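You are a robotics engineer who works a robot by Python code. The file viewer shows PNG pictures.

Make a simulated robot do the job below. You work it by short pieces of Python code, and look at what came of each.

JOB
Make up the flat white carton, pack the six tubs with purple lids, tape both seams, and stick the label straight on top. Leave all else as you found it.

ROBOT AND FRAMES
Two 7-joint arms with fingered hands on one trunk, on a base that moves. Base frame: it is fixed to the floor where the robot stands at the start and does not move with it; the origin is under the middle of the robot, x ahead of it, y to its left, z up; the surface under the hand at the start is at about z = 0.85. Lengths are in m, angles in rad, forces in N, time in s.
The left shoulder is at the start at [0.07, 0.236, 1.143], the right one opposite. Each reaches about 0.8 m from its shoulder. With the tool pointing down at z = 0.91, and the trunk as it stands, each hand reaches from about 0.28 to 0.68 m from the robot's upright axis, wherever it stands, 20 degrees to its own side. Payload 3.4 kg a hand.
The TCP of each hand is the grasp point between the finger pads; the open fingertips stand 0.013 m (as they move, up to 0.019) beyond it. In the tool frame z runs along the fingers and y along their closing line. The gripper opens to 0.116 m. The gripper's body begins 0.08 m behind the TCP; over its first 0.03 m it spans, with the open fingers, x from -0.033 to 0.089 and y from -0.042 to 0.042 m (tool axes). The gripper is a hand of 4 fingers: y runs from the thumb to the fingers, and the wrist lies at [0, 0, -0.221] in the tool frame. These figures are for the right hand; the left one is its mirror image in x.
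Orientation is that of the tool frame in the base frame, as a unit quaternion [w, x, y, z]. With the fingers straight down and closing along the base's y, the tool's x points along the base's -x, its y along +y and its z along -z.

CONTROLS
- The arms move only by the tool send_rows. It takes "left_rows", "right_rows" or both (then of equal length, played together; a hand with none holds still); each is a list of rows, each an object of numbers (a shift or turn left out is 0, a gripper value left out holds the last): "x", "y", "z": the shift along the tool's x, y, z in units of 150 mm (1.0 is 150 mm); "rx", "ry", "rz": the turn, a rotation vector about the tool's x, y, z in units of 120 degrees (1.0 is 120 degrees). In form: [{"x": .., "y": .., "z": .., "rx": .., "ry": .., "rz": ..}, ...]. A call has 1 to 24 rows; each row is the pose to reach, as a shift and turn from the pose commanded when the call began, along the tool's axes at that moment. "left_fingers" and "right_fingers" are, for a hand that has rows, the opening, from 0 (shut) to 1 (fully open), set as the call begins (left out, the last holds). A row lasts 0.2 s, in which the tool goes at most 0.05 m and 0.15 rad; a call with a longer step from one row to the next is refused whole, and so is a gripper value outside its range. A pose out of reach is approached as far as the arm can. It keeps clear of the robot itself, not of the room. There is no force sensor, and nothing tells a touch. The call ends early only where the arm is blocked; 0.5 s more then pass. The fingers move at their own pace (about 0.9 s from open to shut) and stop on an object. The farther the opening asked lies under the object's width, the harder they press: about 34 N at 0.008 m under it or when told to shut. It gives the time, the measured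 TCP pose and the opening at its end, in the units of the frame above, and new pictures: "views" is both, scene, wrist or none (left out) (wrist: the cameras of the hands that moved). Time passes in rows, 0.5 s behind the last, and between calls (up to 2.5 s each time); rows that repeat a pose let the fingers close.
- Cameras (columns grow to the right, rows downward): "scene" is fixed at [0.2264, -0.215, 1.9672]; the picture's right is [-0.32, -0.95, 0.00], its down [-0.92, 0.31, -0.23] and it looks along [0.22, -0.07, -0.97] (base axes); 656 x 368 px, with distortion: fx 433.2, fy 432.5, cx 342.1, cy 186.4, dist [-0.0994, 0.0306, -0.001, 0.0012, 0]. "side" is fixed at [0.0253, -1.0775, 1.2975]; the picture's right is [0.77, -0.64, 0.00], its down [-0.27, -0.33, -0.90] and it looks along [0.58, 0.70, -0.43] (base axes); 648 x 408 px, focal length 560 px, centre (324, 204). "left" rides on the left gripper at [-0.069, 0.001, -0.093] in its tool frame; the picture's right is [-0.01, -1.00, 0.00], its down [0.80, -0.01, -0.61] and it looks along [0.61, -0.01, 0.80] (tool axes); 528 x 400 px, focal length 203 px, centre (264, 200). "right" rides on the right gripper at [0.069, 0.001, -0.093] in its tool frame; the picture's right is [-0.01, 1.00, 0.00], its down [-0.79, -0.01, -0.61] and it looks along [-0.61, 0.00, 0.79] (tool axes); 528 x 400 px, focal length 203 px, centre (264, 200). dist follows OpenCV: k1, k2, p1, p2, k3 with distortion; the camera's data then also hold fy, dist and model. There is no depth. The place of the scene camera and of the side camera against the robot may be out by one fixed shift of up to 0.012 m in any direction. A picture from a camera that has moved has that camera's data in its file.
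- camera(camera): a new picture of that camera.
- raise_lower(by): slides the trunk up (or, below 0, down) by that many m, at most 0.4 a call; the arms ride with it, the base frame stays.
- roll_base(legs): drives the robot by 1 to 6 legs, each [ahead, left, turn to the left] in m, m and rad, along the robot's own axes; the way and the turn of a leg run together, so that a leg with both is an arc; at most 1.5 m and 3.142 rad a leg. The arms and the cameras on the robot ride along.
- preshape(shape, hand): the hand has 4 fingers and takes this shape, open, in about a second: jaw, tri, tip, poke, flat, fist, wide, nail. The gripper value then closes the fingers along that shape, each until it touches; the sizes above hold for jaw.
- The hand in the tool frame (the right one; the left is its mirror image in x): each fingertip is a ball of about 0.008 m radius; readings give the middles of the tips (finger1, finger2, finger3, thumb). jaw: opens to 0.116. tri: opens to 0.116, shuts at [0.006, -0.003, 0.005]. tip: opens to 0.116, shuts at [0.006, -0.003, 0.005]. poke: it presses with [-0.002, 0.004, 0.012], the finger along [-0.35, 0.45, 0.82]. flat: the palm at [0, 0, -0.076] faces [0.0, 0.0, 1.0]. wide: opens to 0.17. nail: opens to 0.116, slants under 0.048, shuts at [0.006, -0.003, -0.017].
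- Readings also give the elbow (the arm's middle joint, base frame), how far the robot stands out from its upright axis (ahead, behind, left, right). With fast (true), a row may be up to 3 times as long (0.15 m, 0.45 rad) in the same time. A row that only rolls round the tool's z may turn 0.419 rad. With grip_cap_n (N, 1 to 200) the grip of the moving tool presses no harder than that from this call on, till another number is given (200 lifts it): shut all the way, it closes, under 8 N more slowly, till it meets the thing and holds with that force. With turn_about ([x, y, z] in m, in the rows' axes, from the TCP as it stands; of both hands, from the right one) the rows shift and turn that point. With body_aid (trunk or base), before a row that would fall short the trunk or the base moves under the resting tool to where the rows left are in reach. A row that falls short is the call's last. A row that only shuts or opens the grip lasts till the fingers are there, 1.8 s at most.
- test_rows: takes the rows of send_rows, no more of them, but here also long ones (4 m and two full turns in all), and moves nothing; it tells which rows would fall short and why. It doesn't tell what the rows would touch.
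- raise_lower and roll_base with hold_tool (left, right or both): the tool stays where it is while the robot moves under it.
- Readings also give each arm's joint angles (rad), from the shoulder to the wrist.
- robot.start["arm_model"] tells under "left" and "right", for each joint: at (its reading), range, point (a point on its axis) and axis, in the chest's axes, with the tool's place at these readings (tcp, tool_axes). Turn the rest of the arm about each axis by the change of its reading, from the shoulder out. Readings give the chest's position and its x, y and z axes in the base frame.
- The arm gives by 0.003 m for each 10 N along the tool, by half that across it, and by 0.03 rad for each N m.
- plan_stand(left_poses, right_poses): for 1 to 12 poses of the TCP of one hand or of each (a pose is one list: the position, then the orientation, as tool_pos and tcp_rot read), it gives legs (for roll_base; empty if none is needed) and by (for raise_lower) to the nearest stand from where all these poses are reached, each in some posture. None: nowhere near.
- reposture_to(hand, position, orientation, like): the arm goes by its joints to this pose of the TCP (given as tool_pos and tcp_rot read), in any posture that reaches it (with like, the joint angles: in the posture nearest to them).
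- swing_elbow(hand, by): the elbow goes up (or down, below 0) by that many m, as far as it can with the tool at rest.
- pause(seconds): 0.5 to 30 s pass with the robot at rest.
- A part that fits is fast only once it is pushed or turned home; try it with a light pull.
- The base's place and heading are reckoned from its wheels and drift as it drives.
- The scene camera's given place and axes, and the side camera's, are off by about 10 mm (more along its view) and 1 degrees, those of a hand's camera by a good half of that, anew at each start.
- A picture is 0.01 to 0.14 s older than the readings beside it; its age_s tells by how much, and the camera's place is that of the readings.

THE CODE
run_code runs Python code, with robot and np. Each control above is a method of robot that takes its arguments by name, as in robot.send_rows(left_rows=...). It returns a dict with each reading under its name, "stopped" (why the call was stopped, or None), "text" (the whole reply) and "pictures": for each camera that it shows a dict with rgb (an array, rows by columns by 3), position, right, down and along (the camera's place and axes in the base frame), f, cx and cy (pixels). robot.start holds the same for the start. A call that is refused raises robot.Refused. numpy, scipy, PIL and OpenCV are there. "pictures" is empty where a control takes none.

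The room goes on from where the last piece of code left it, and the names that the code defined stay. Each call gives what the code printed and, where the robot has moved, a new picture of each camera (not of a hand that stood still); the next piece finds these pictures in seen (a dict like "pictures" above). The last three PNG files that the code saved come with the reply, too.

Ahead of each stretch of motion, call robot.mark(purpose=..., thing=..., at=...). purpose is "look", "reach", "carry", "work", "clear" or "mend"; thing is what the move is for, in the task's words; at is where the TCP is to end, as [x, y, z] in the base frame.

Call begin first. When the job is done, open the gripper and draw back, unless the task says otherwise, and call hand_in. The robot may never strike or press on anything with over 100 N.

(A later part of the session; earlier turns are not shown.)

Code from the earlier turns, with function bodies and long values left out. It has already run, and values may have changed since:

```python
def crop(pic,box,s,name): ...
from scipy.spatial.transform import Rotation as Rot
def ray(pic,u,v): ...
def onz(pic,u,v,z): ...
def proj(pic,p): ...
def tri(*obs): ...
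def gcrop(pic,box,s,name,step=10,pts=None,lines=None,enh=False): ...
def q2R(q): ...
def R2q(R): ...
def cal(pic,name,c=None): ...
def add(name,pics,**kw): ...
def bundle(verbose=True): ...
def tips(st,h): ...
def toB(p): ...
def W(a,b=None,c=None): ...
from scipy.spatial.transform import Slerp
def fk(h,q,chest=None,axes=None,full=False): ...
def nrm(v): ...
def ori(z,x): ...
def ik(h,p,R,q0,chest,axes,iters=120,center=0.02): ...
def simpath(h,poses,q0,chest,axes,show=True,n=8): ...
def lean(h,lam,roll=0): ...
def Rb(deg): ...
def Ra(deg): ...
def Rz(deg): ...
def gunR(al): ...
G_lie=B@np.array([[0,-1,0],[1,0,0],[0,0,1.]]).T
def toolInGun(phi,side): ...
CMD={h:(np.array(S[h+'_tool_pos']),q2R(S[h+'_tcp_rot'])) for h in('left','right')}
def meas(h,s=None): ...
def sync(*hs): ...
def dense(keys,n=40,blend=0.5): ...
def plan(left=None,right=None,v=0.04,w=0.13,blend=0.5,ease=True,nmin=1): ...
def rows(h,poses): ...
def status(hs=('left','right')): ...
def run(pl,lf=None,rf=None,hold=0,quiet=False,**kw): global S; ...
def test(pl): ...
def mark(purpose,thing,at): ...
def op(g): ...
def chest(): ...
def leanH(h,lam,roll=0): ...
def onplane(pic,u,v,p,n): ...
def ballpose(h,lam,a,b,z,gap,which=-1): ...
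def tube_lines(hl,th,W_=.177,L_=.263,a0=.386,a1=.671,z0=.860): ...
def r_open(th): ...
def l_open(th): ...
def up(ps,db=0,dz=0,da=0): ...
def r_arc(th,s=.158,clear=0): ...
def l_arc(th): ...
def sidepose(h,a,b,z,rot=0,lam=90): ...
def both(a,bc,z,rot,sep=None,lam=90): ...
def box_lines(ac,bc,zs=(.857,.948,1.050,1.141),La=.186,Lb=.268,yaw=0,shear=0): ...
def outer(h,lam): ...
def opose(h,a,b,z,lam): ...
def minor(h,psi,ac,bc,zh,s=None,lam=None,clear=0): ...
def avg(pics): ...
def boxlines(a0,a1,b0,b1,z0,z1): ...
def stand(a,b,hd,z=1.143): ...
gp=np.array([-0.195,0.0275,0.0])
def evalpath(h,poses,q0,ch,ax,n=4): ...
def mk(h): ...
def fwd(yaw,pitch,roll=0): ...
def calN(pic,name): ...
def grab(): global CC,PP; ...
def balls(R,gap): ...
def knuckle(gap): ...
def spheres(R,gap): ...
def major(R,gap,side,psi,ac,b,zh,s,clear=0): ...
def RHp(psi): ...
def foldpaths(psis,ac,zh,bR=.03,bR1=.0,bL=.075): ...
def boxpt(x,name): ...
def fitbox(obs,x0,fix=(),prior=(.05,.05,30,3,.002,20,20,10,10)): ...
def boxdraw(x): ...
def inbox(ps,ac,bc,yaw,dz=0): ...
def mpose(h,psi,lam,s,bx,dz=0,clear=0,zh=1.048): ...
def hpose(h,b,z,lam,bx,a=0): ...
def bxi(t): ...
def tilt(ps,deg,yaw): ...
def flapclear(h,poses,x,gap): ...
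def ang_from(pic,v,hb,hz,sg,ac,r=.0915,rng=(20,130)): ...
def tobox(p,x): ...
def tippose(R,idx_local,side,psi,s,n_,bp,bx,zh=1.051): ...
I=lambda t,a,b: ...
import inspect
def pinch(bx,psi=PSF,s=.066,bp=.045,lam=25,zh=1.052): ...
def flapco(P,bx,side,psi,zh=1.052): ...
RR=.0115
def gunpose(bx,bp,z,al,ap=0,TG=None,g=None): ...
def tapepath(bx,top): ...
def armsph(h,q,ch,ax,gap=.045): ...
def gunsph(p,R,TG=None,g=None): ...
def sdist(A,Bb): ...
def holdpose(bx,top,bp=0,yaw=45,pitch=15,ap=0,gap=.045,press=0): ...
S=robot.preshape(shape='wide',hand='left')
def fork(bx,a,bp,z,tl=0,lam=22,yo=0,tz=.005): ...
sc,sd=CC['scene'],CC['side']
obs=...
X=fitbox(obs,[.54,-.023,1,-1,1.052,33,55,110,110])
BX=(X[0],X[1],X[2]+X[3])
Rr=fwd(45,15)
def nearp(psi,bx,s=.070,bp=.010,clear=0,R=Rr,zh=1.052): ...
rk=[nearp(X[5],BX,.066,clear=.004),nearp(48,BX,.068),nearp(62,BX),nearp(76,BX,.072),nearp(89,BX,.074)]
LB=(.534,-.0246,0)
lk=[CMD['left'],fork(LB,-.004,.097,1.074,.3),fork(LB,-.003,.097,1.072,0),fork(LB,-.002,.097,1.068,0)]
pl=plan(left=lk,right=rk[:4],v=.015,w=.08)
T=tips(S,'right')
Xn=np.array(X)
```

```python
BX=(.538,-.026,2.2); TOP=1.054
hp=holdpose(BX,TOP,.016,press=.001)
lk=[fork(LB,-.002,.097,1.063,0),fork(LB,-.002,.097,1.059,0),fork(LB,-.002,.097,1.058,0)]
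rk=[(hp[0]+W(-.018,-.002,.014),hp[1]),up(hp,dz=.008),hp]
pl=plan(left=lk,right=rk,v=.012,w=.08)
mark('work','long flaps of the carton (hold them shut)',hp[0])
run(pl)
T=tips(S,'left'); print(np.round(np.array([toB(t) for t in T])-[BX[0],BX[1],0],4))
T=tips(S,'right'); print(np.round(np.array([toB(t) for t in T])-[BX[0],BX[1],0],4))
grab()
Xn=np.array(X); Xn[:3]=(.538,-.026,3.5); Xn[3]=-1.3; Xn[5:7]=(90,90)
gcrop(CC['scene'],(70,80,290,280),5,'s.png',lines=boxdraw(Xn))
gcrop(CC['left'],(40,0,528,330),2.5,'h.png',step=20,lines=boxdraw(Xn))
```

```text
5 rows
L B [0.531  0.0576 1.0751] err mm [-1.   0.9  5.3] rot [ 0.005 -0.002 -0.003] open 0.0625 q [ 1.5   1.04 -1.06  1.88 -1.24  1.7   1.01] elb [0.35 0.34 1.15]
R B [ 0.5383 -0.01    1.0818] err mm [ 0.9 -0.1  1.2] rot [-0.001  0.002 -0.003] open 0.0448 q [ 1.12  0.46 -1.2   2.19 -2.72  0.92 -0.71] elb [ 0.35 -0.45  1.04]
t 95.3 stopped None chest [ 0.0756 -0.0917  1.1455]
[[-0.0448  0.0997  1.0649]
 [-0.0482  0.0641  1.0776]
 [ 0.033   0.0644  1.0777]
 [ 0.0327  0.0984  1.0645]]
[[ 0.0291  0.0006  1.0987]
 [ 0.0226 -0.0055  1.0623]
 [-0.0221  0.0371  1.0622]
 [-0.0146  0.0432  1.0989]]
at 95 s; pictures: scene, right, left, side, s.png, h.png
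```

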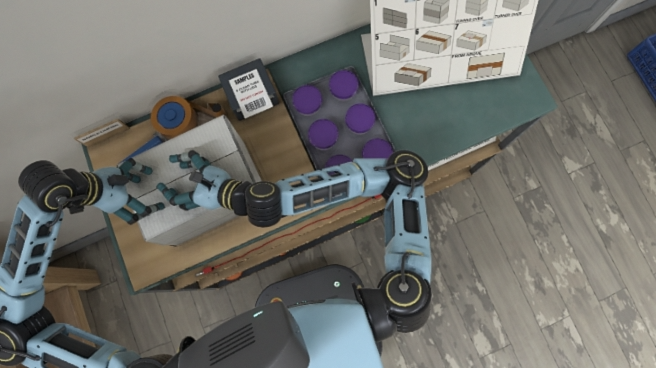

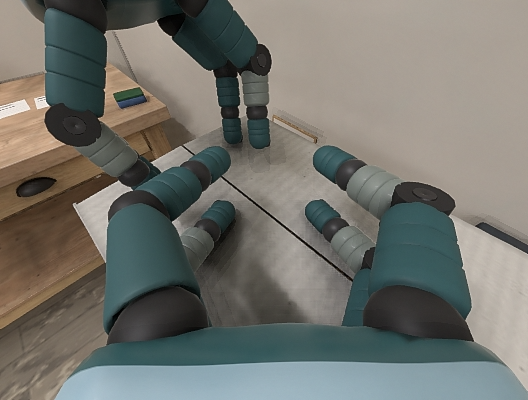

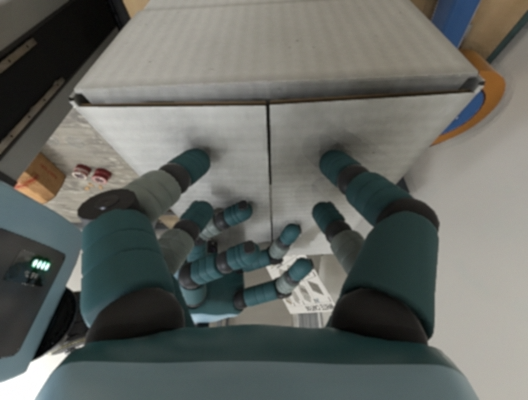

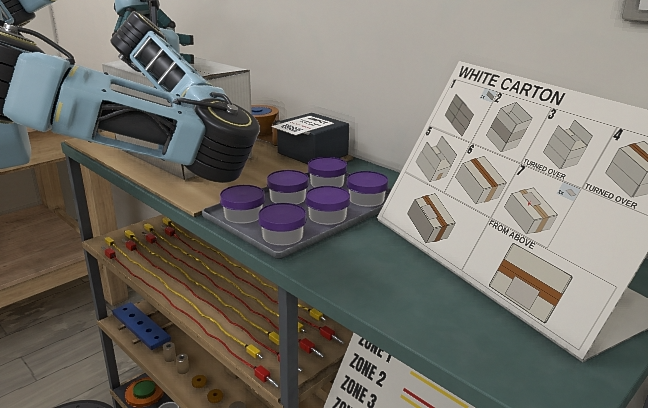

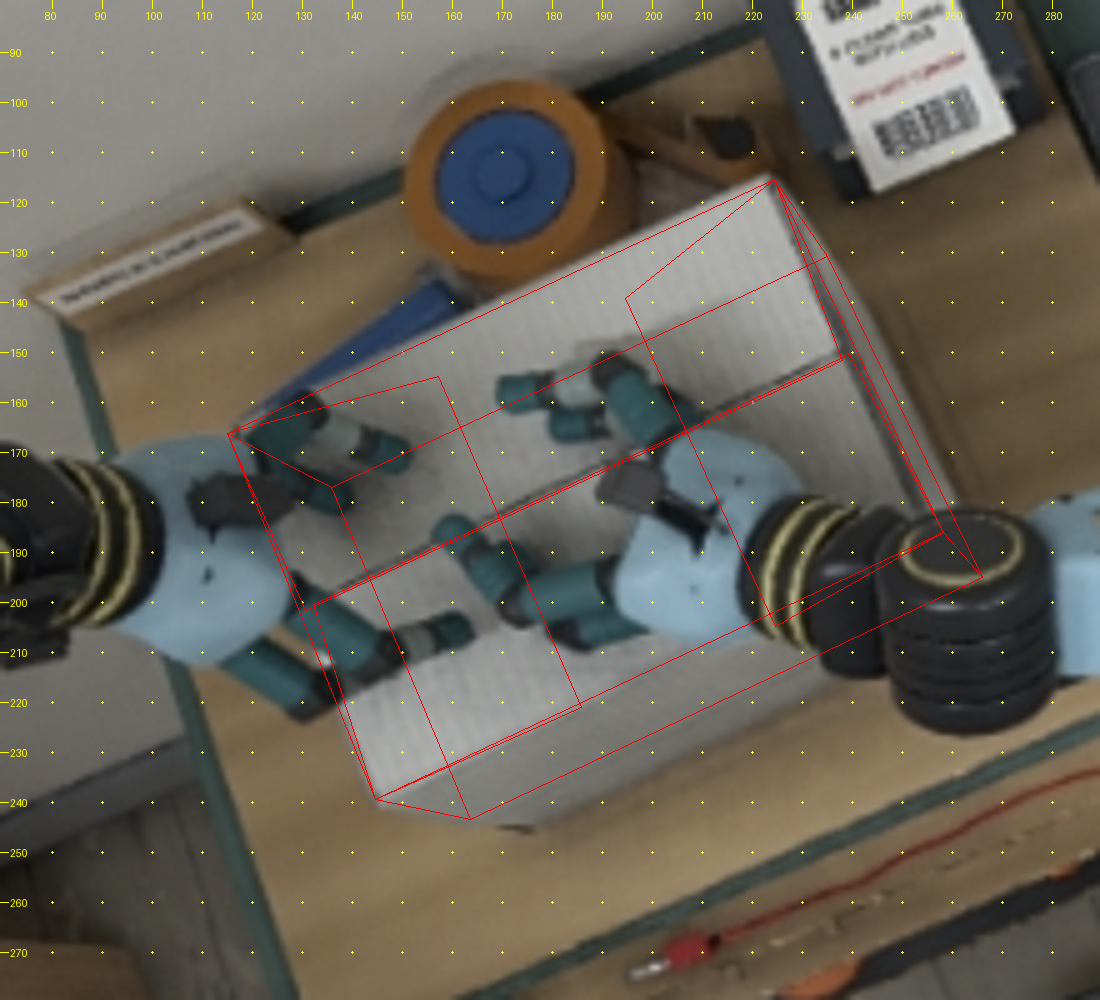

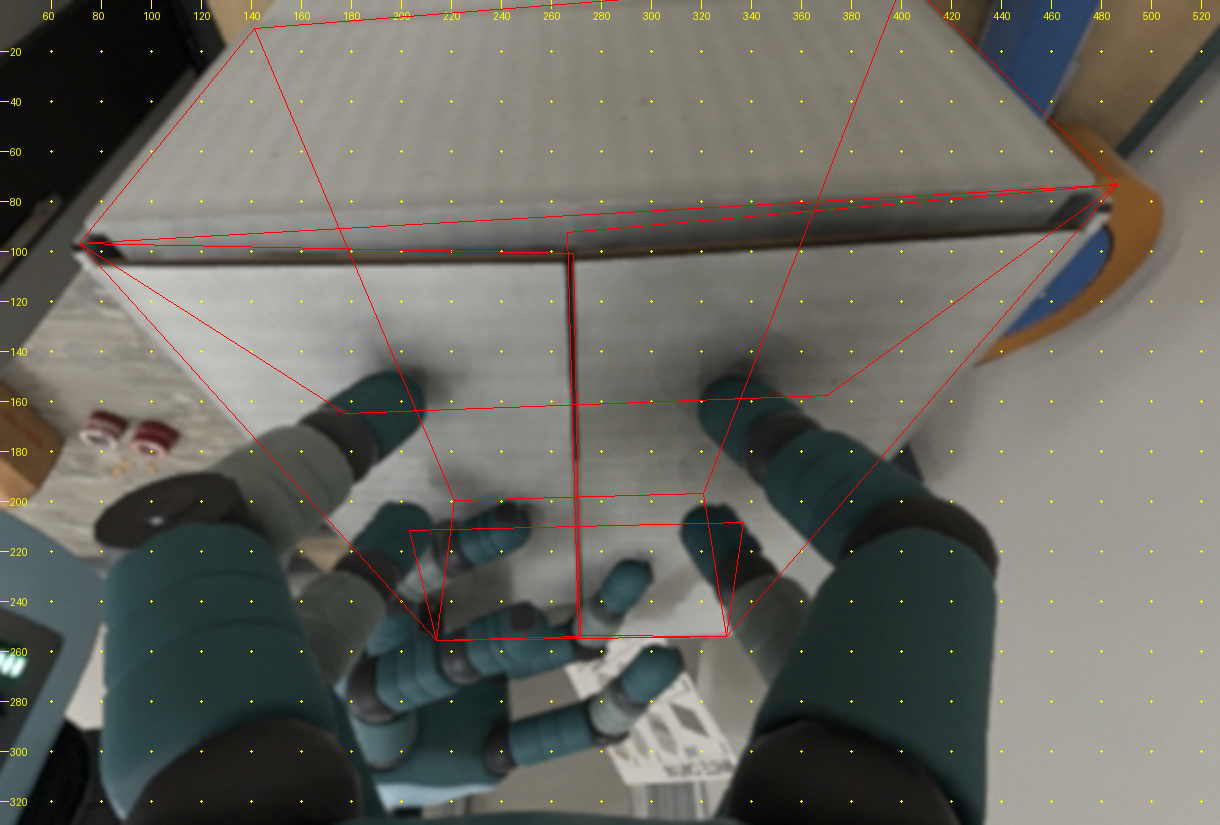

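```python
print(np.round(S['left_fingertips'],4))
Gn=Rz(13.8)@G_lie; gpt=W(.7104,.068,.888)
Rg=Gn@toolInGun(30,1); pg=gpt-Rg[:,2]*.005
pre=(pg-Rg[:,2]*.085,Rg)
lk=[(W(.545,.068,1.112),CMD['left'][1]),(W(.685,.125,1.11),Rg),pre]
rk=[up(hp,dz=-.002)]*3
pl=plan(left=lk,right=rk,v=.042,w=.12)
r=test(pl)
mark('reach','tape gun',pg)
if 'every row is in reach' in r['text']:
    run(pl,lf=.36)
    print(np.round(S['left_fingertips'],4))
    T=tips(S,'right'); print(np.round(np.array([toB(t) for t in T])-[BX[0],BX[1],0],4))
    grab()
    gcrop(CC['scene'],(70,80,290,280),5,'s.png',lines=boxdraw(Xn))
    gcrop(CC['left'],(60,0,480,360),3,'h.png',step=20)
```

```text
[[-0.0186  0.0378  0.0035]
 [ 0.0192  0.0411  0.0048]
 [ 0.0186 -0.0401  0.0047]
 [-0.0179 -0.0397  0.0044]]
9 rows: every row is in reach
left fingertips at the last pose, as now bent (base frame): [[0.647, 0.179, 0.954], [0.654, 0.147, 0.972], [0.731, 0.174, 0.972], [0.72, 0.204, 0.954]]
right fingertips at the last pose, as now bent (base frame): [[0.567, 0.03, 1.097], [0.561, 0.022, 1.06], [0.512, 0.06, 1.06], [0.519, 0.068, 1.097]]
9 rows
L B [0.7001 0.1119 0.9682] err mm [0.4 0.2 2.3] rot [-0.003  0.003  0.001] open 0.06 q [ 1.33  0.84 -1.1   1.18 -1.41  1.46  0.64] elb [0.38 0.3  1.11]
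R B [ 0.5386 -0.0102  1.0818] err mm [ 1.2 -0.2  3.2] rot [ 0.    -0.005 -0.002] open 0.0451 q [ 1.11  0.46 -1.2   2.2  -2.73  0.92 -0.71] elb [ 0.35 -0.45  1.04]
t 97.8 stopped None chest [ 0.077  -0.0901  1.1457]
[[-0.0186  0.038   0.0037]
 [ 0.0196  0.0382  0.004 ]
 [ 0.0195 -0.0387  0.0045]
 [-0.0183 -0.0384  0.0045]]
[[ 0.0293  0.0005  1.0989]
 [ 0.022  -0.0049  1.0616]
 [-0.0233  0.0368  1.0624]
 [-0.0145  0.043   1.0988]]
at 98 s; pictures: scene, left, side, s.png, h.png
```

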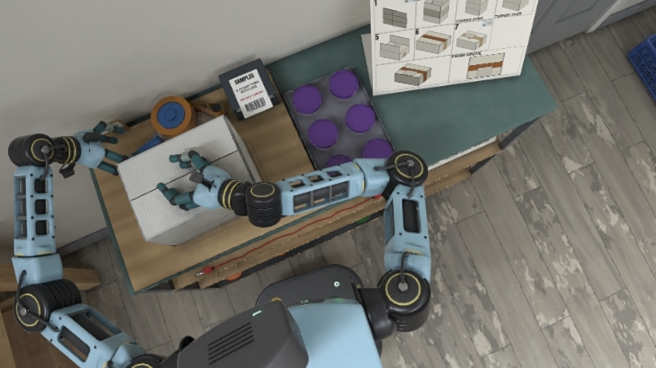

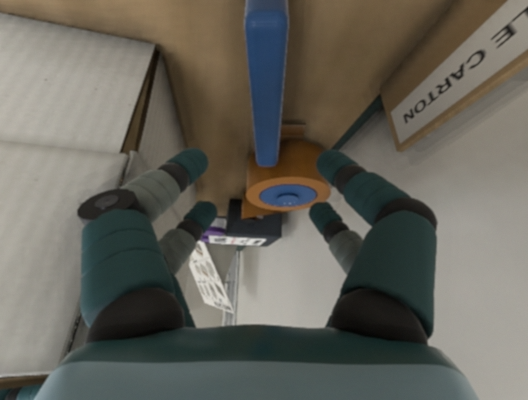

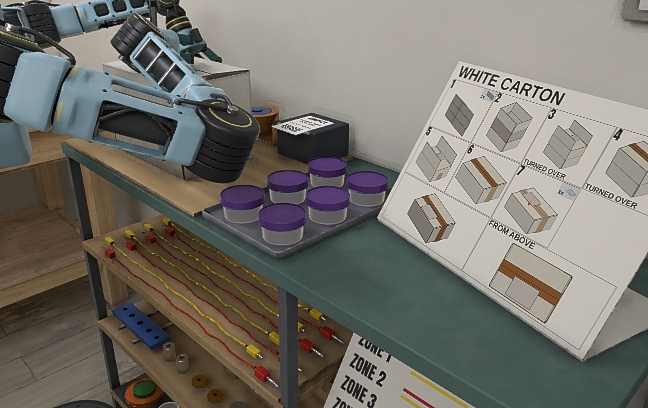

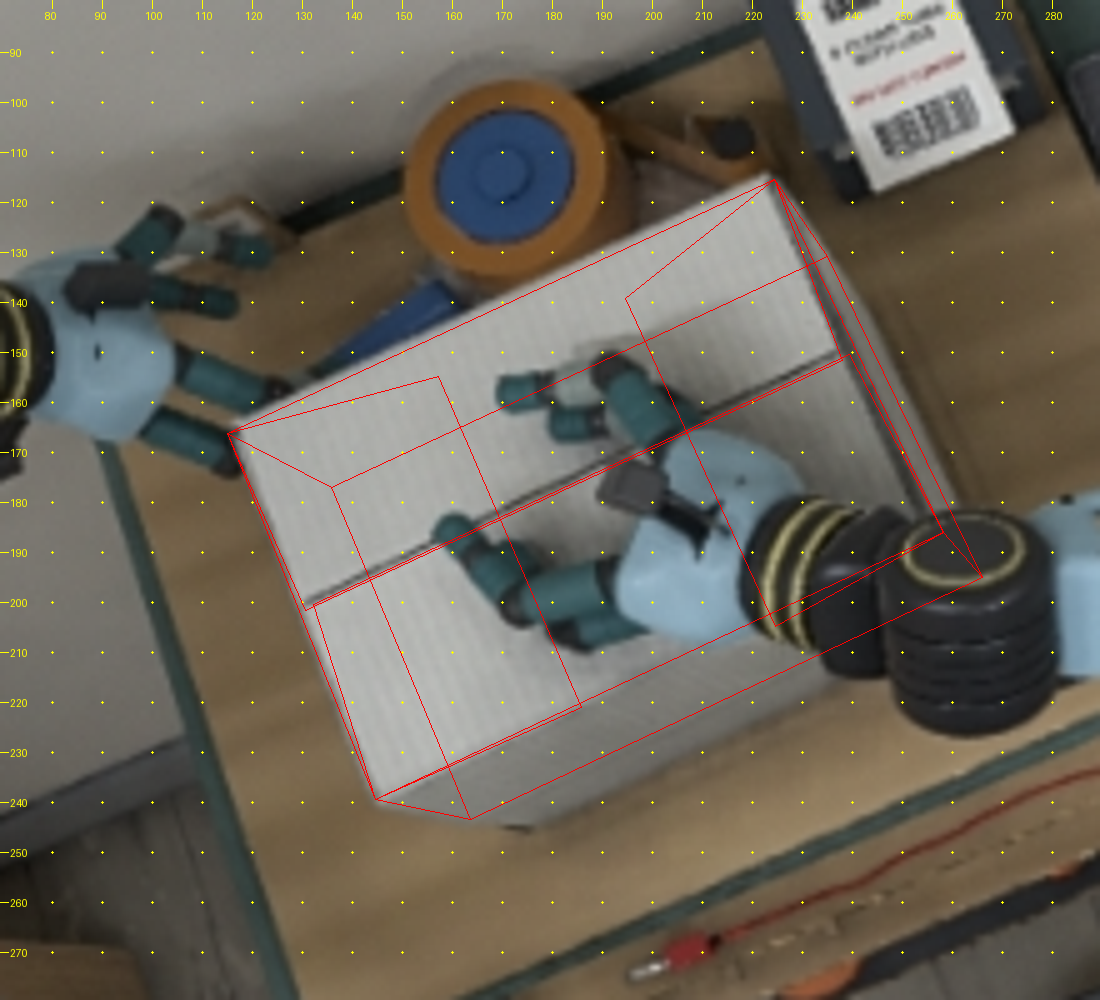

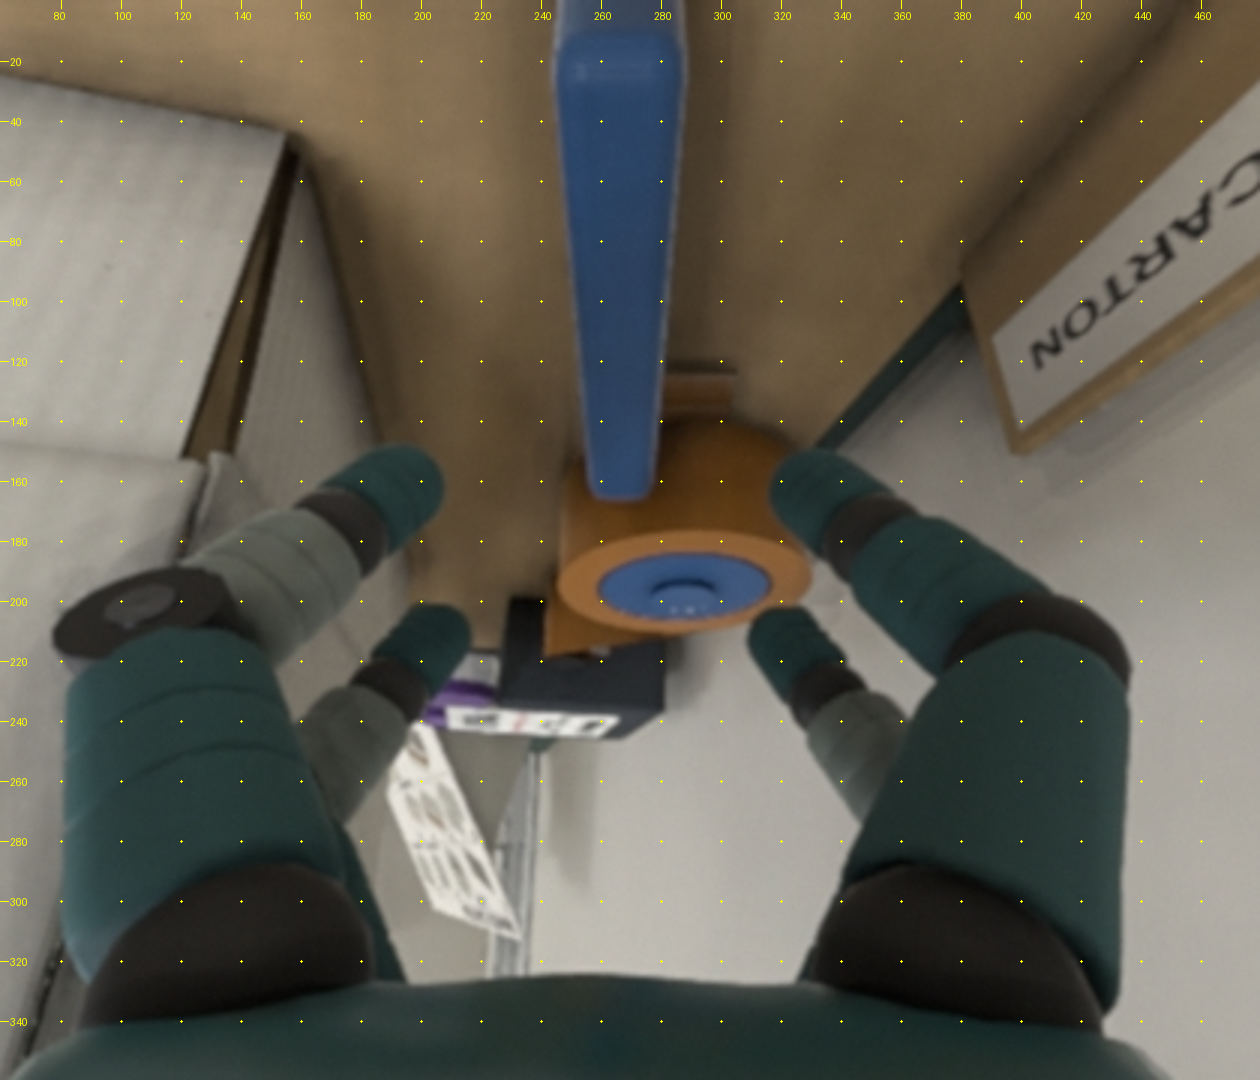

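```python
L=CC['left']; PIC_pre=dict(CC)
def gunlines(o,G):
    f=lambda u,v,w:o+G@np.array([u,v,w]); Ls=[]
    for w in(.016,-.016): Ls.append([f(u,v,w) for u,v in((-.166,.017),(-.166,.038),(-.292,.038),(-.292,.017),(-.166,.017))])
    t=np.linspace(0,2*np.pi,33)
    for w in(.024,-.024):
        Ls.append([f(-.1065+.054*np.cos(x),.058+.054*np.sin(x),w) for x in t])
    for w in(.026,-.026): Ls.append([f(RR*np.cos(x),RR*np.sin(x),w) for x in t])
    Ls.append([f(-.011,.023,w) for w in(-.026,.026)])
    return Ls
og=gpt-Gn@gp; print(toB(og))
gcrop(L,(200,0,350,260),4.5,'h.png',step=10,lines=gunlines(og,Gn))
gcrop(CC['scene'],(130,85,240,165),10,'s.png',lines=gunlines(og,Gn))
for u,v in[(256,166),(278,166),(244.5,26),(288,26)]:
    q=onz(L,u,v,.904); print(np.round(Gn.T@(q-og),4))
```

```text
[ 0.7302 -0.1279  0.888 ]
[-0.1661  0.0181  0.016 ]
[-0.1666  0.0411  0.016 ]
[-0.2912  0.0168  0.016 ]
[-0.2914  0.0376  0.016 ]
at 98 s; pictures: h.png, s.png
```

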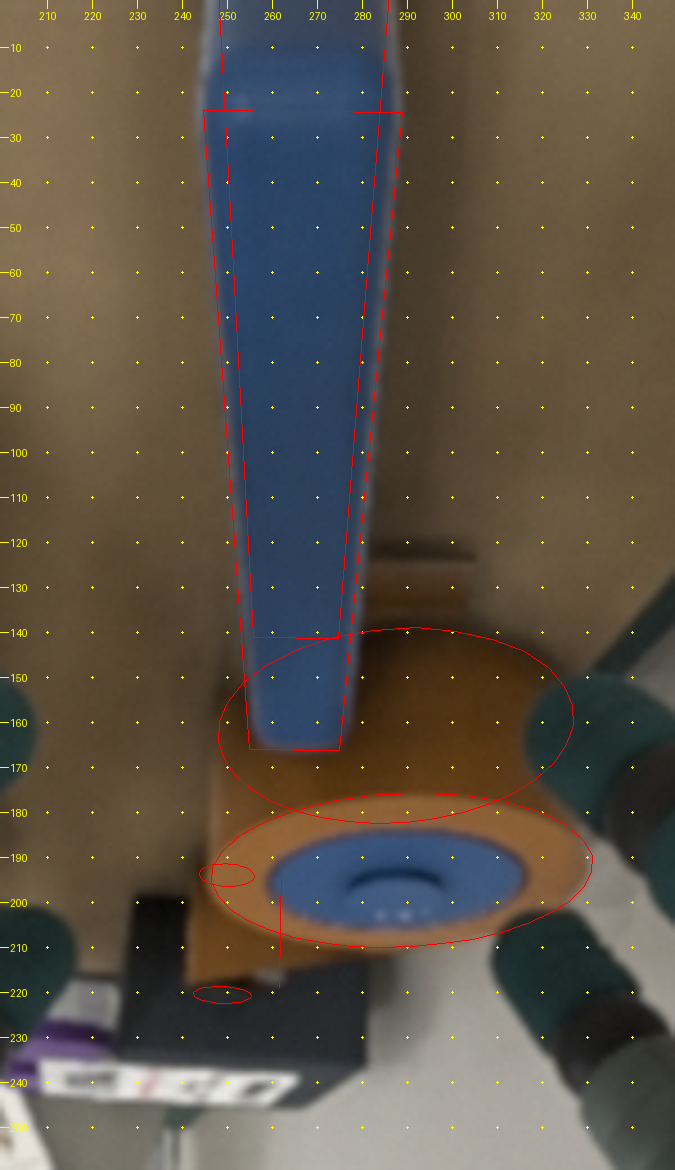

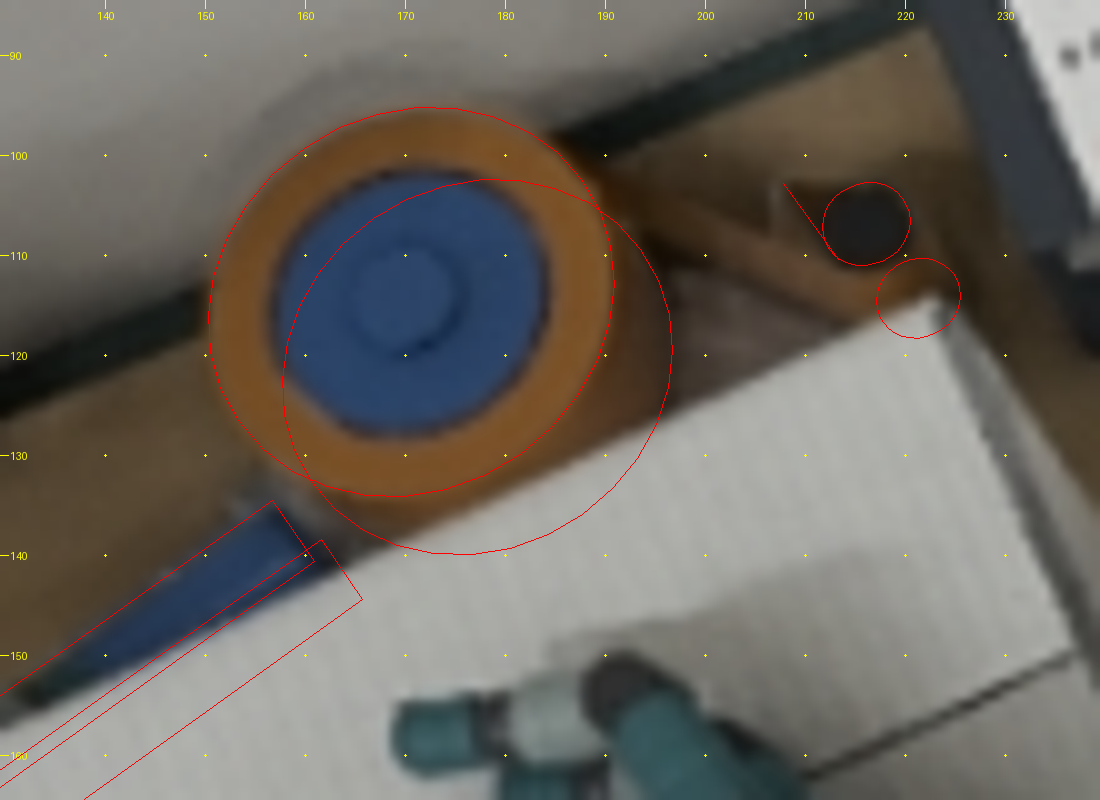

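```python
pgc=(pg+W(0.0005,0,-.0015),Rg)
pl=plan(left=[pgc],v=.03,w=.12)
run(pl,lf=.26,quiet=True)
run({'left':[pgc]*3},lf=.05)
print(np.round(S['left_fingertips'],4))
T=tips(S,'left'); print(np.round((T-og)@Gn,4))
grab()
gcrop(CC['left'],(120,0,420,330),3.3,'h.png',step=20,lines=gunlines(og,Gn))
gcrop(CC['scene'],(80,85,240,185),7,'s.png',lines=gunlines(og,Gn))
```

```text
3 rows
L B [0.7109 0.0699 0.8905] err mm [ 0.6 -0.5 -0.3] rot [-0.003  0.003  0.001] open 0.0223 q [ 1.22  0.72 -1.15  1.11 -1.46  1.3   0.61] elb [0.39 0.28 1.08]
t 100.6 stopped None chest [ 0.0773 -0.0904  1.1457]
[[-0.0188  0.0158  0.0027]
 [ 0.0187  0.014   0.0032]
 [ 0.02   -0.017   0.0028]
 [-0.0192 -0.0148  0.0028]]
[[-0.2116  0.0126 -0.0092]
 [-0.1789  0.0144  0.0092]
 [-0.178   0.0454  0.0101]
 [-0.2119  0.0432 -0.0096]]
at 101 s; pictures: scene, left, side, h.png, s.png
```

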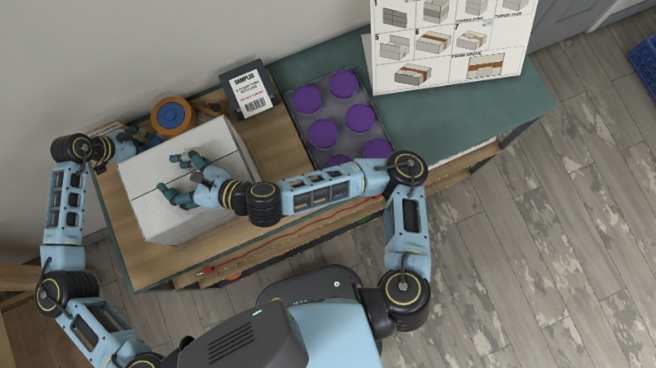

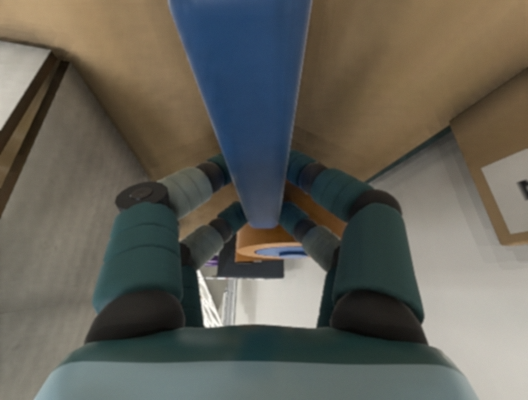

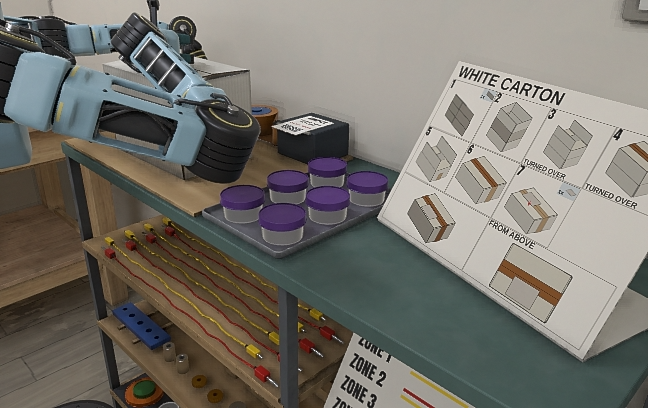

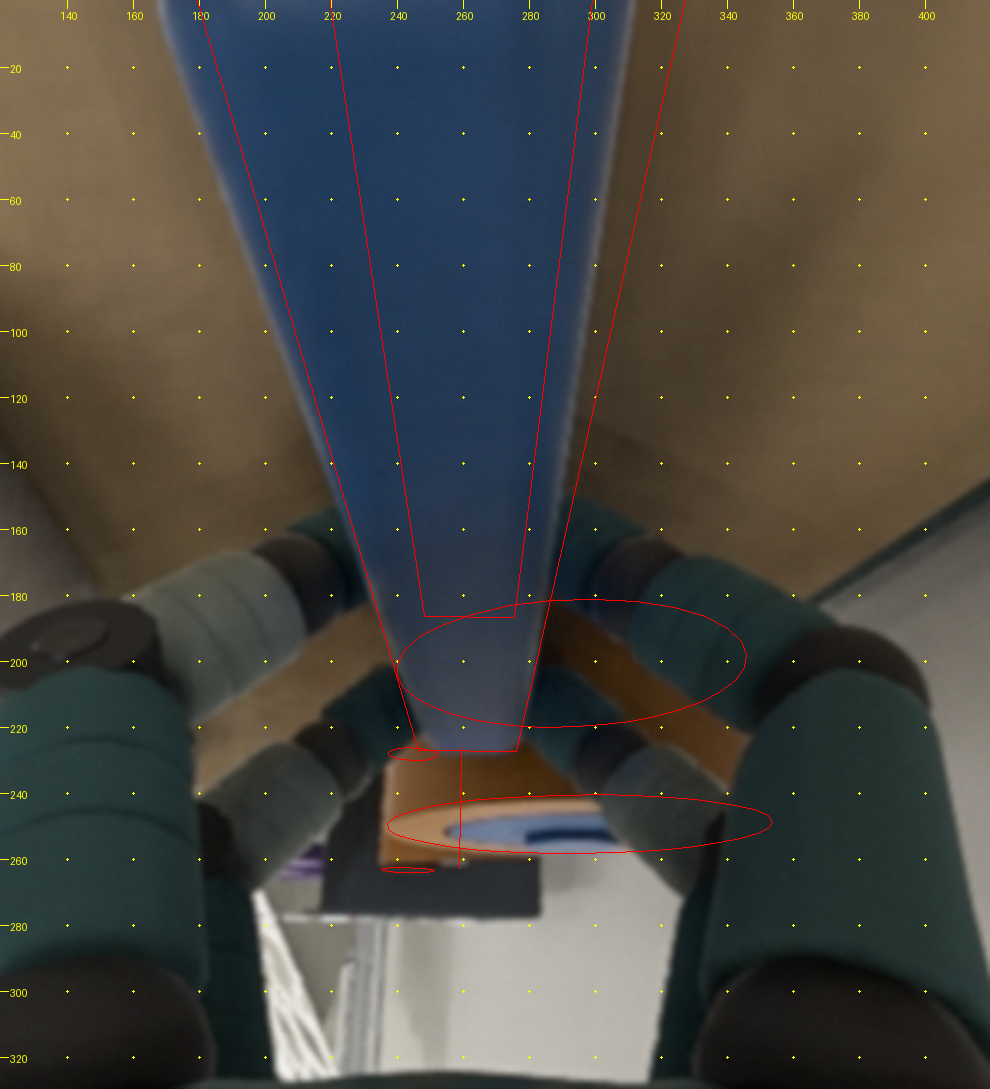

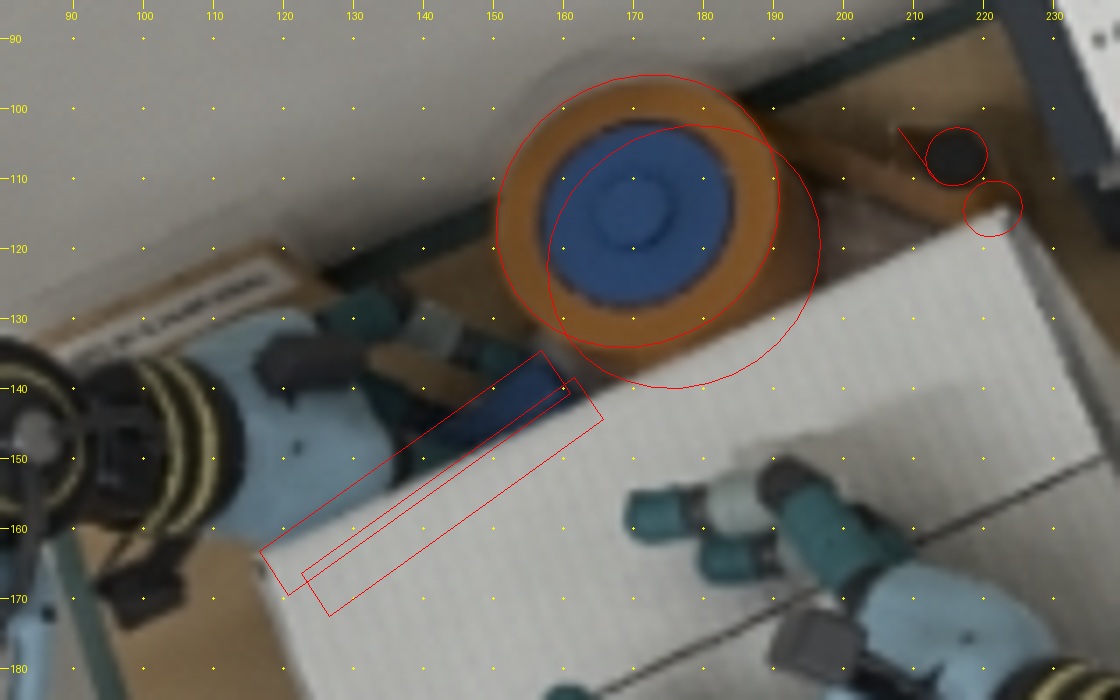

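```python
pm,Rm=meas('left'); TGa=Gn.T@Rm; ga=Gn.T@(pm-og); print(np.round(ga,4),np.round(Rot.from_matrix(toolInGun(30,1).T@TGa).as_rotvec(),4))
def boxdist(A,bx,z0=.857,z1=1.055):
    q=np.array([toB(Rz(-bx[2])@(p-W(bx[0],bx[1],0))) for p in A[0]])
    d=np.maximum(np.abs(q-[0,0,(z0+z1)/2])-[.0915,.134,(z1-z0)/2],0); D=np.linalg.norm(d,axis=1)-A[1]; return round(float(D.min()),3),int(D.argmin())
def gpose(o,G): return o+G@ga,G@TGa
def gp2(bx,bp,z,al,ap=0): return gunpose(bx,bp,z,al,ap,TGa,ga)
def checkL(pl,bx,z1=1.055,z0=.857,verbose=True):
    ch,ax=chest(); q=np.array(S['left_joint angles']); qR=np.array(S['right_joint angles'])
    for i,(p,R) in enumerate(pl['left']):
        q,e,el=ik('left',p,R,q,ch,ax,iters=40,center=.005)
        if 'right' in pl: qR,_,_=ik('right',*pl['right'][i],qR,ch,ax,iters=40,center=.002)
        AR=armsph('right',qR,ch,ax); AL=armsph('left',q,ch,ax,.021); Gs=gunsph(p,R,TGa,ga)
        amax=max(toB(o)[0]+r for o,r in zip(*Gs)); zmin=min(o[2]-r for o,r in zip(*Gs))
        if verbose: print(i,f'e{e:.3f}',np.round(q,2),'gun-box',boxdist(Gs,bx,z0,z1),'arm-box',boxdist(AL,bx,z0,z1),'gun-R',sdist(Gs,AR),'L-R',sdist(AL,AR),f'amax {amax:.3f} zmin {zmin:.3f}')
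Guse=Rz(BX[2])@gunR(94); sl=Slerp([0,1],Rot.from_matrix([Gn,Guse])); Gs_=lambda s:sl(s).as_matrix()
e_=.134+RR
prek=gp2(BX,-e_-.022,TOP-.05,94)
keys=[gpose(og+W(0,0,.06),Gn),gpose(W(.725,-.14,1.03),Gs_(.15)),gpose(W(.68,-.19,1.06),Gs_(.5)),gpose(W(.60,-.215,1.04),Gs_(.85)),prek]
pl=plan(left=keys,v=.04,w=.13)
checkL(pl,BX); r=test(pl)
```

```text
[-0.1967  0.0284  0.0025] [-0.0033  0.0026 -0.0025]
0 e0.000 [ 1.26  0.72 -1.15  1.11 -1.46  1.33  0.63] gun-box (0.055, 10) arm-box (0.021, 34) gun-R (0.188, 3, 29) L-R (0.15, 9, 23) amax 0.821 zmin 0.851
1 e0.000 [ 1.33  0.71 -1.14  1.11 -1.45  1.4   0.65] gun-box (0.057, 10) arm-box (0.023, 34) gun-R (0.168, 3, 29) L-R (0.14, 22, 29) amax 0.822 zmin 0.889
2 e0.000 [ 1.43  0.66 -1.16  1.05 -1.48  1.48  0.62] gun-box (0.068, 10) arm-box (0.032, 34) gun-R (0.157, 3, 29) L-R (0.131, 22, 29) amax 0.826 zmin 0.924
3 e0.000 [ 1.54  0.58 -1.18  0.95 -1.52  1.55  0.55] gun-box (0.077, 5) arm-box (0.043, 34) gun-R (0.151, 3, 29) L-R (0.126, 22, 17) amax 0.831 zmin 0.958
4 e0.000 [ 1.64  0.49 -1.21  0.83 -1.56  1.61  0.46] gun-box (0.074, 2) arm-box (0.059, 34) gun-R (0.15, 3, 17) L-R (0.124, 22, 17) amax 0.834 zmin 0.990
5 e0.000 [ 1.73  0.4  -1.24  0.76 -1.59  1.64  0.39] gun-box (0.064, 2) arm-box (0.078, 34) gun-R (0.145, 3, 17) L-R (0.12, 22, 17) amax 0.832 zmin 1.003
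6 e0.000 [ 1.79  0.32 -1.28  0.71 -1.63  1.65  0.32] gun-box (0.054, 2) arm-box (0.093, 21) gun-R (0.142, 3, 17) L-R (0.117, 22, 17) amax 0.827 zmin 1.009
7 e0.000 [ 1.85  0.24 -1.32  0.65 -1.66  1.66  0.25] gun-box (0.047, 2) arm-box (0.105, 20) gun-R (0.141, 3, 18) L-R (0.115, 5, 28) amax 0.822 zmin 1.014
8 e0.000 [ 1.9   0.14 -1.35  0.57 -1.69  1.67  0.16] gun-box (0.043, 2) arm-box (0.118, 19) gun-R (0.141, 3, 20) L-R (0.106, 5, 28) amax 0.817 zmin 1.019
9 e0.000 [ 1.96  0.02 -1.38  0.43 -1.72  1.66  0.04] gun-box (0.042, 2) arm-box (0.132, 18) gun-R (0.141, 5, 22) L-R (0.098, 5, 15) amax 0.812 zmin 1.025
10 e0.000 [ 2.   -0.08 -1.41  0.35 -1.74  1.65 -0.05] gun-box (0.04, 2) arm-box (0.142, 17) gun-R (0.139, 5, 22) L-R (0.085, 5, 15) amax 0.805 zmin 1.029
11 e0.000 [ 2.02 -0.09 -1.44  0.45 -1.76  1.65 -0.06] gun-box (0.036, 4) arm-box (0.146, 17) gun-R (0.135, 5, 22) L-R (0.087, 7, 15) amax 0.793 zmin 1.030
12 e0.000 [ 2.04 -0.06 -1.47  0.61 -1.78  1.65 -0.03] gun-box (0.029, 4) arm-box (0.145, 17) gun-R (0.129, 5, 22) L-R (0.088, 7, 15) amax 0.776 zmin 1.027
13 e0.000 [ 2.07 -0.05 -1.49  0.76 -1.8   1.66 -0.  ] gun-box (0.025, 4) arm-box (0.143, 17) gun-R (0.123, 5, 22) L-R (0.088, 7, 15) amax 0.756 zmin 1.023
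14 e0.000 [ 2.09 -0.07 -1.52  0.86 -1.82  1.66  0.  ] gun-box (0.026, 4) arm-box (0.143, 17) gun-R (0.12, 5, 34) L-R (0.088, 7, 15) amax 0.738 zmin 1.021
15 e0.000 [ 2.12 -0.1  -1.54  0.93 -1.83  1.66 -0.01] gun-box (0.032, 4) arm-box (0.145, 17) gun-R (0.119, 5, 34) L-R (0.09, 7, 15) amax 0.720 zmin 1.021
16 e0.000 [ 2.16 -0.13 -1.56  1.   -1.85  1.66 -0.03] gun-box (0.037, 4) arm-box (0.15, 17) gun-R (0.119, 5, 34) L-R (0.094, 7, 15) amax 0.701 zmin 1.021
17 e0.000 [ 2.19 -0.14 -1.58  1.1  -1.87  1.66 -0.02] gun-box (0.038, 0) arm-box (0.153, 17) gun-R (0.116, 5, 34) L-R (0.099, 7, 15) amax 0.680 zmin 1.019
18 e0.000 [ 2.22 -0.12 -1.6   1.28 -1.88  1.67  0.03] gun-box (0.031, 0) arm-box (0.144, 17) gun-R (0.101, 3, 11) L-R (0.088, 9, 11) amax 0.651 zmin 1.008
19 e0.000 [ 2.25 -0.12 -1.62  1.44 -1.89  1.69  0.07] gun-box (0.024, 0) arm-box (0.134, 17) gun-R (0.076, 3, 11) L-R (0.06, 14, 11) amax 0.620 zmin 0.996
20 e0.000 [ 2.27 -0.13 -1.63  1.51 -1.89  1.7   0.09] gun-box (0.021, 0) arm-box (0.129, 17) gun-R (0.064, 3, 10) L-R (0.047, 14, 11) amax 0.607 zmin 0.992
21 rows: every row is in reach
left fingertips at the last pose, as now bent (base frame): [[0.574, -0.166, 1.215], [0.555, -0.167, 1.182], [0.559, -0.198, 1.18], [0.578, -0.197, 1.213]]
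at 101 s; pictures: scene, side
```

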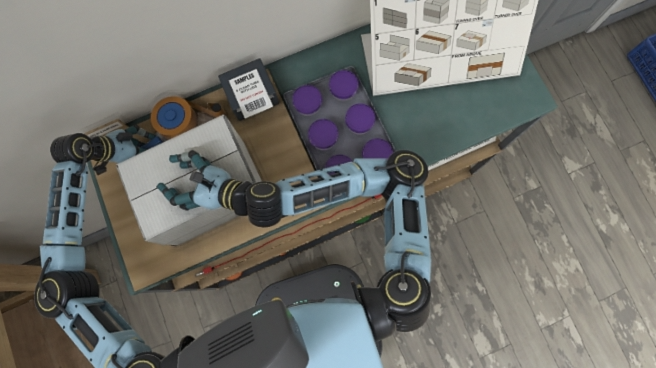

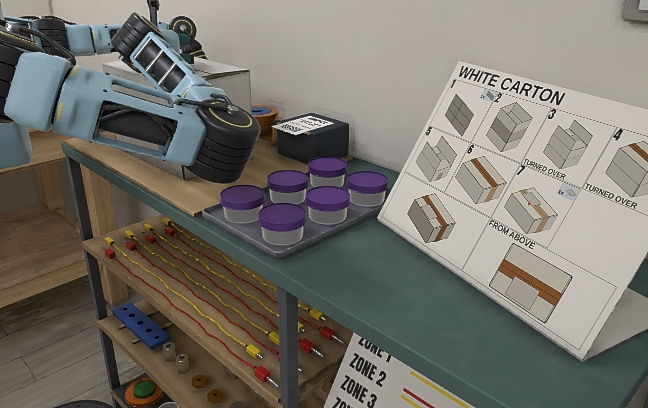

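```python
keys=[gpose(og+W(-.006,0,.07),Gn),gpose(W(.703,-.135,1.05),Gs_(.14)),gpose(W(.645,-.18,1.10),Gs_(.5)),gpose(W(.585,-.21,1.06),Gs_(.85)),prek]
pl=plan(left=keys,v=.04,w=.13)
checkL(pl,BX)
mark('carry','tape gun (to the carton end wall)',prek[0])
run({'left':pl['left'][:3]})
grab()
pm,Rm=meas('left'); G1=Rm@TGa.T; o1=pm-G1@ga
gcrop(CC['left'],(120,0,420,330),3.3,'h.png',step=20,lines=gunlines(o1,G1))
gcrop(CC['scene'],(80,70,240,185),7,'s.png',lines=gunlines(o1,G1))
gcrop(CC['side'],(180,40,340,160),7,'d.png',lines=gunlines(o1,G1))
```

```text
0 e0.000 [ 1.26  0.73 -1.15  1.13 -1.46  1.33  0.64] gun-box (0.053, 10) arm-box (0.019, 34) gun-R (0.186, 3, 29) L-R (0.15, 9, 23) amax 0.819 zmin 0.852
1 e0.000 [ 1.32  0.74 -1.14  1.16 -1.44  1.4   0.68] gun-box (0.051, 10) arm-box (0.017, 34) gun-R (0.162, 3, 29) L-R (0.136, 22, 29) amax 0.816 zmin 0.891
2 e0.000 [ 1.42  0.71 -1.14  1.14 -1.46  1.48  0.67] gun-box (0.055, 10) arm-box (0.02, 34) gun-R (0.145, 3, 29) L-R (0.123, 22, 29) amax 0.815 zmin 0.928
3 e0.000 [ 1.52  0.66 -1.16  1.09 -1.49  1.56  0.63] gun-box (0.062, 5) arm-box (0.024, 34) gun-R (0.134, 3, 29) L-R (0.113, 22, 17) amax 0.815 zmin 0.964
4 e0.000 [ 1.62  0.6  -1.18  1.02 -1.52  1.63  0.57] gun-box (0.057, 2) arm-box (0.046, 34) gun-R (0.127, 3, 17) L-R (0.109, 22, 17) amax 0.814 zmin 1.000
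5 e0.000 [ 1.72  0.52 -1.21  0.96 -1.56  1.68  0.51] gun-box (0.045, 2) arm-box (0.071, 32) gun-R (0.119, 3, 17) L-R (0.107, 22, 17) amax 0.809 zmin 1.023
6 e0.000 [ 1.79  0.44 -1.24  0.92 -1.59  1.71  0.45] gun-box (0.035, 1) arm-box (0.091, 17) gun-R (0.115, 3, 17) L-R (0.106, 22, 17) amax 0.802 zmin 1.033
7 e0.000 [ 1.86  0.37 -1.28  0.88 -1.62  1.73  0.38] gun-box (0.026, 1) arm-box (0.105, 17) gun-R (0.113, 5, 22) L-R (0.11, 22, 17) amax 0.794 zmin 1.041
8 e0.000 [ 1.93  0.28 -1.31  0.81 -1.65  1.75  0.29] gun-box (0.023, 0) arm-box (0.122, 17) gun-R (0.109, 5, 22) L-R (0.119, 22, 17) amax 0.788 zmin 1.049
9 e0.000 [ 1.99  0.18 -1.35  0.72 -1.68  1.76  0.2 ] gun-box (0.022, 0) arm-box (0.141, 17) gun-R (0.107, 5, 22) L-R (0.133, 5, 28) amax 0.781 zmin 1.058
10 e0.000 [ 2.05  0.09 -1.38  0.65 -1.71  1.76  0.1 ] gun-box (0.023, 0) arm-box (0.156, 5) gun-R (0.107, 5, 22) L-R (0.127, 7, 15) amax 0.774 zmin 1.066
11 e0.000 [ 2.08  0.04 -1.41  0.66 -1.73  1.75  0.04] gun-box (0.022, 0) arm-box (0.165, 4) gun-R (0.105, 5, 22) L-R (0.122, 7, 15) amax 0.763 zmin 1.067
12 e0.000 [ 2.11  0.01 -1.44  0.73 -1.74  1.74  0.03] gun-box (0.02, 0) arm-box (0.169, 3) gun-R (0.102, 5, 22) L-R (0.119, 7, 15) amax 0.749 zmin 1.063
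13 e0.000 [ 2.13 -0.   -1.46  0.83 -1.76  1.74  0.03] gun-box (0.02, 0) arm-box (0.168, 17) gun-R (0.1, 5, 22) L-R (0.116, 7, 15) amax 0.732 zmin 1.056
14 e0.000 [ 2.15 -0.03 -1.49  0.91 -1.78  1.73  0.02] gun-box (0.023, 0) arm-box (0.168, 17) gun-R (0.101, 5, 22) L-R (0.113, 7, 15) amax 0.716 zmin 1.050
15 e0.000 [ 2.18 -0.07 -1.51  0.97 -1.79  1.72 -0.  ] gun-box (0.027, 0) arm-box (0.17, 17) gun-R (0.104, 5, 22) L-R (0.113, 7, 15) amax 0.701 zmin 1.047
16 e0.000 [ 2.21 -0.11 -1.54  1.02 -1.81  1.7  -0.02] gun-box (0.031, 0) arm-box (0.171, 17) gun-R (0.108, 5, 22) L-R (0.114, 7, 15) amax 0.685 zmin 1.044
17 e0.000 [ 2.23 -0.13 -1.56  1.11 -1.83  1.69 -0.03] gun-box (0.033, 0) arm-box (0.169, 17) gun-R (0.109, 4, 34) L-R (0.115, 7, 15) amax 0.668 zmin 1.037
18 e0.000 [ 2.25 -0.12 -1.59  1.29 -1.85  1.69  0.02] gun-box (0.029, 0) arm-box (0.154, 17) gun-R (0.093, 3, 11) L-R (0.096, 14, 11) amax 0.644 zmin 1.019
19 e0.000 [ 2.27 -0.12 -1.62  1.45 -1.88  1.69  0.07] gun-box (0.023, 0) arm-box (0.137, 17) gun-R (0.073, 3, 11) L-R (0.062, 14, 11) amax 0.618 zmin 1.000
20 e0.000 [ 2.28 -0.13 -1.63  1.51 -1.88  1.69  0.1 ] gun-box (0.021, 0) arm-box (0.129, 17) gun-R (0.064, 3, 10) L-R (0.047, 14, 11) amax 0.607 zmin 0.992
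3 rows
L B [0.7106 0.0675 0.9926] err mm [ 2.2  0.4 -0.8] rot [ 0.004  0.005 -0.002] open 0.0223 q [ 1.43  0.72 -1.16  1.15 -1.45  1.48  0.68] elb [0.4  0.27 1.12]
t 101.8 stopped None chest [ 0.0799 -0.0915  1.1463]
at 102 s; pictures: scene, left, side, h.png, s.png, d.png
```

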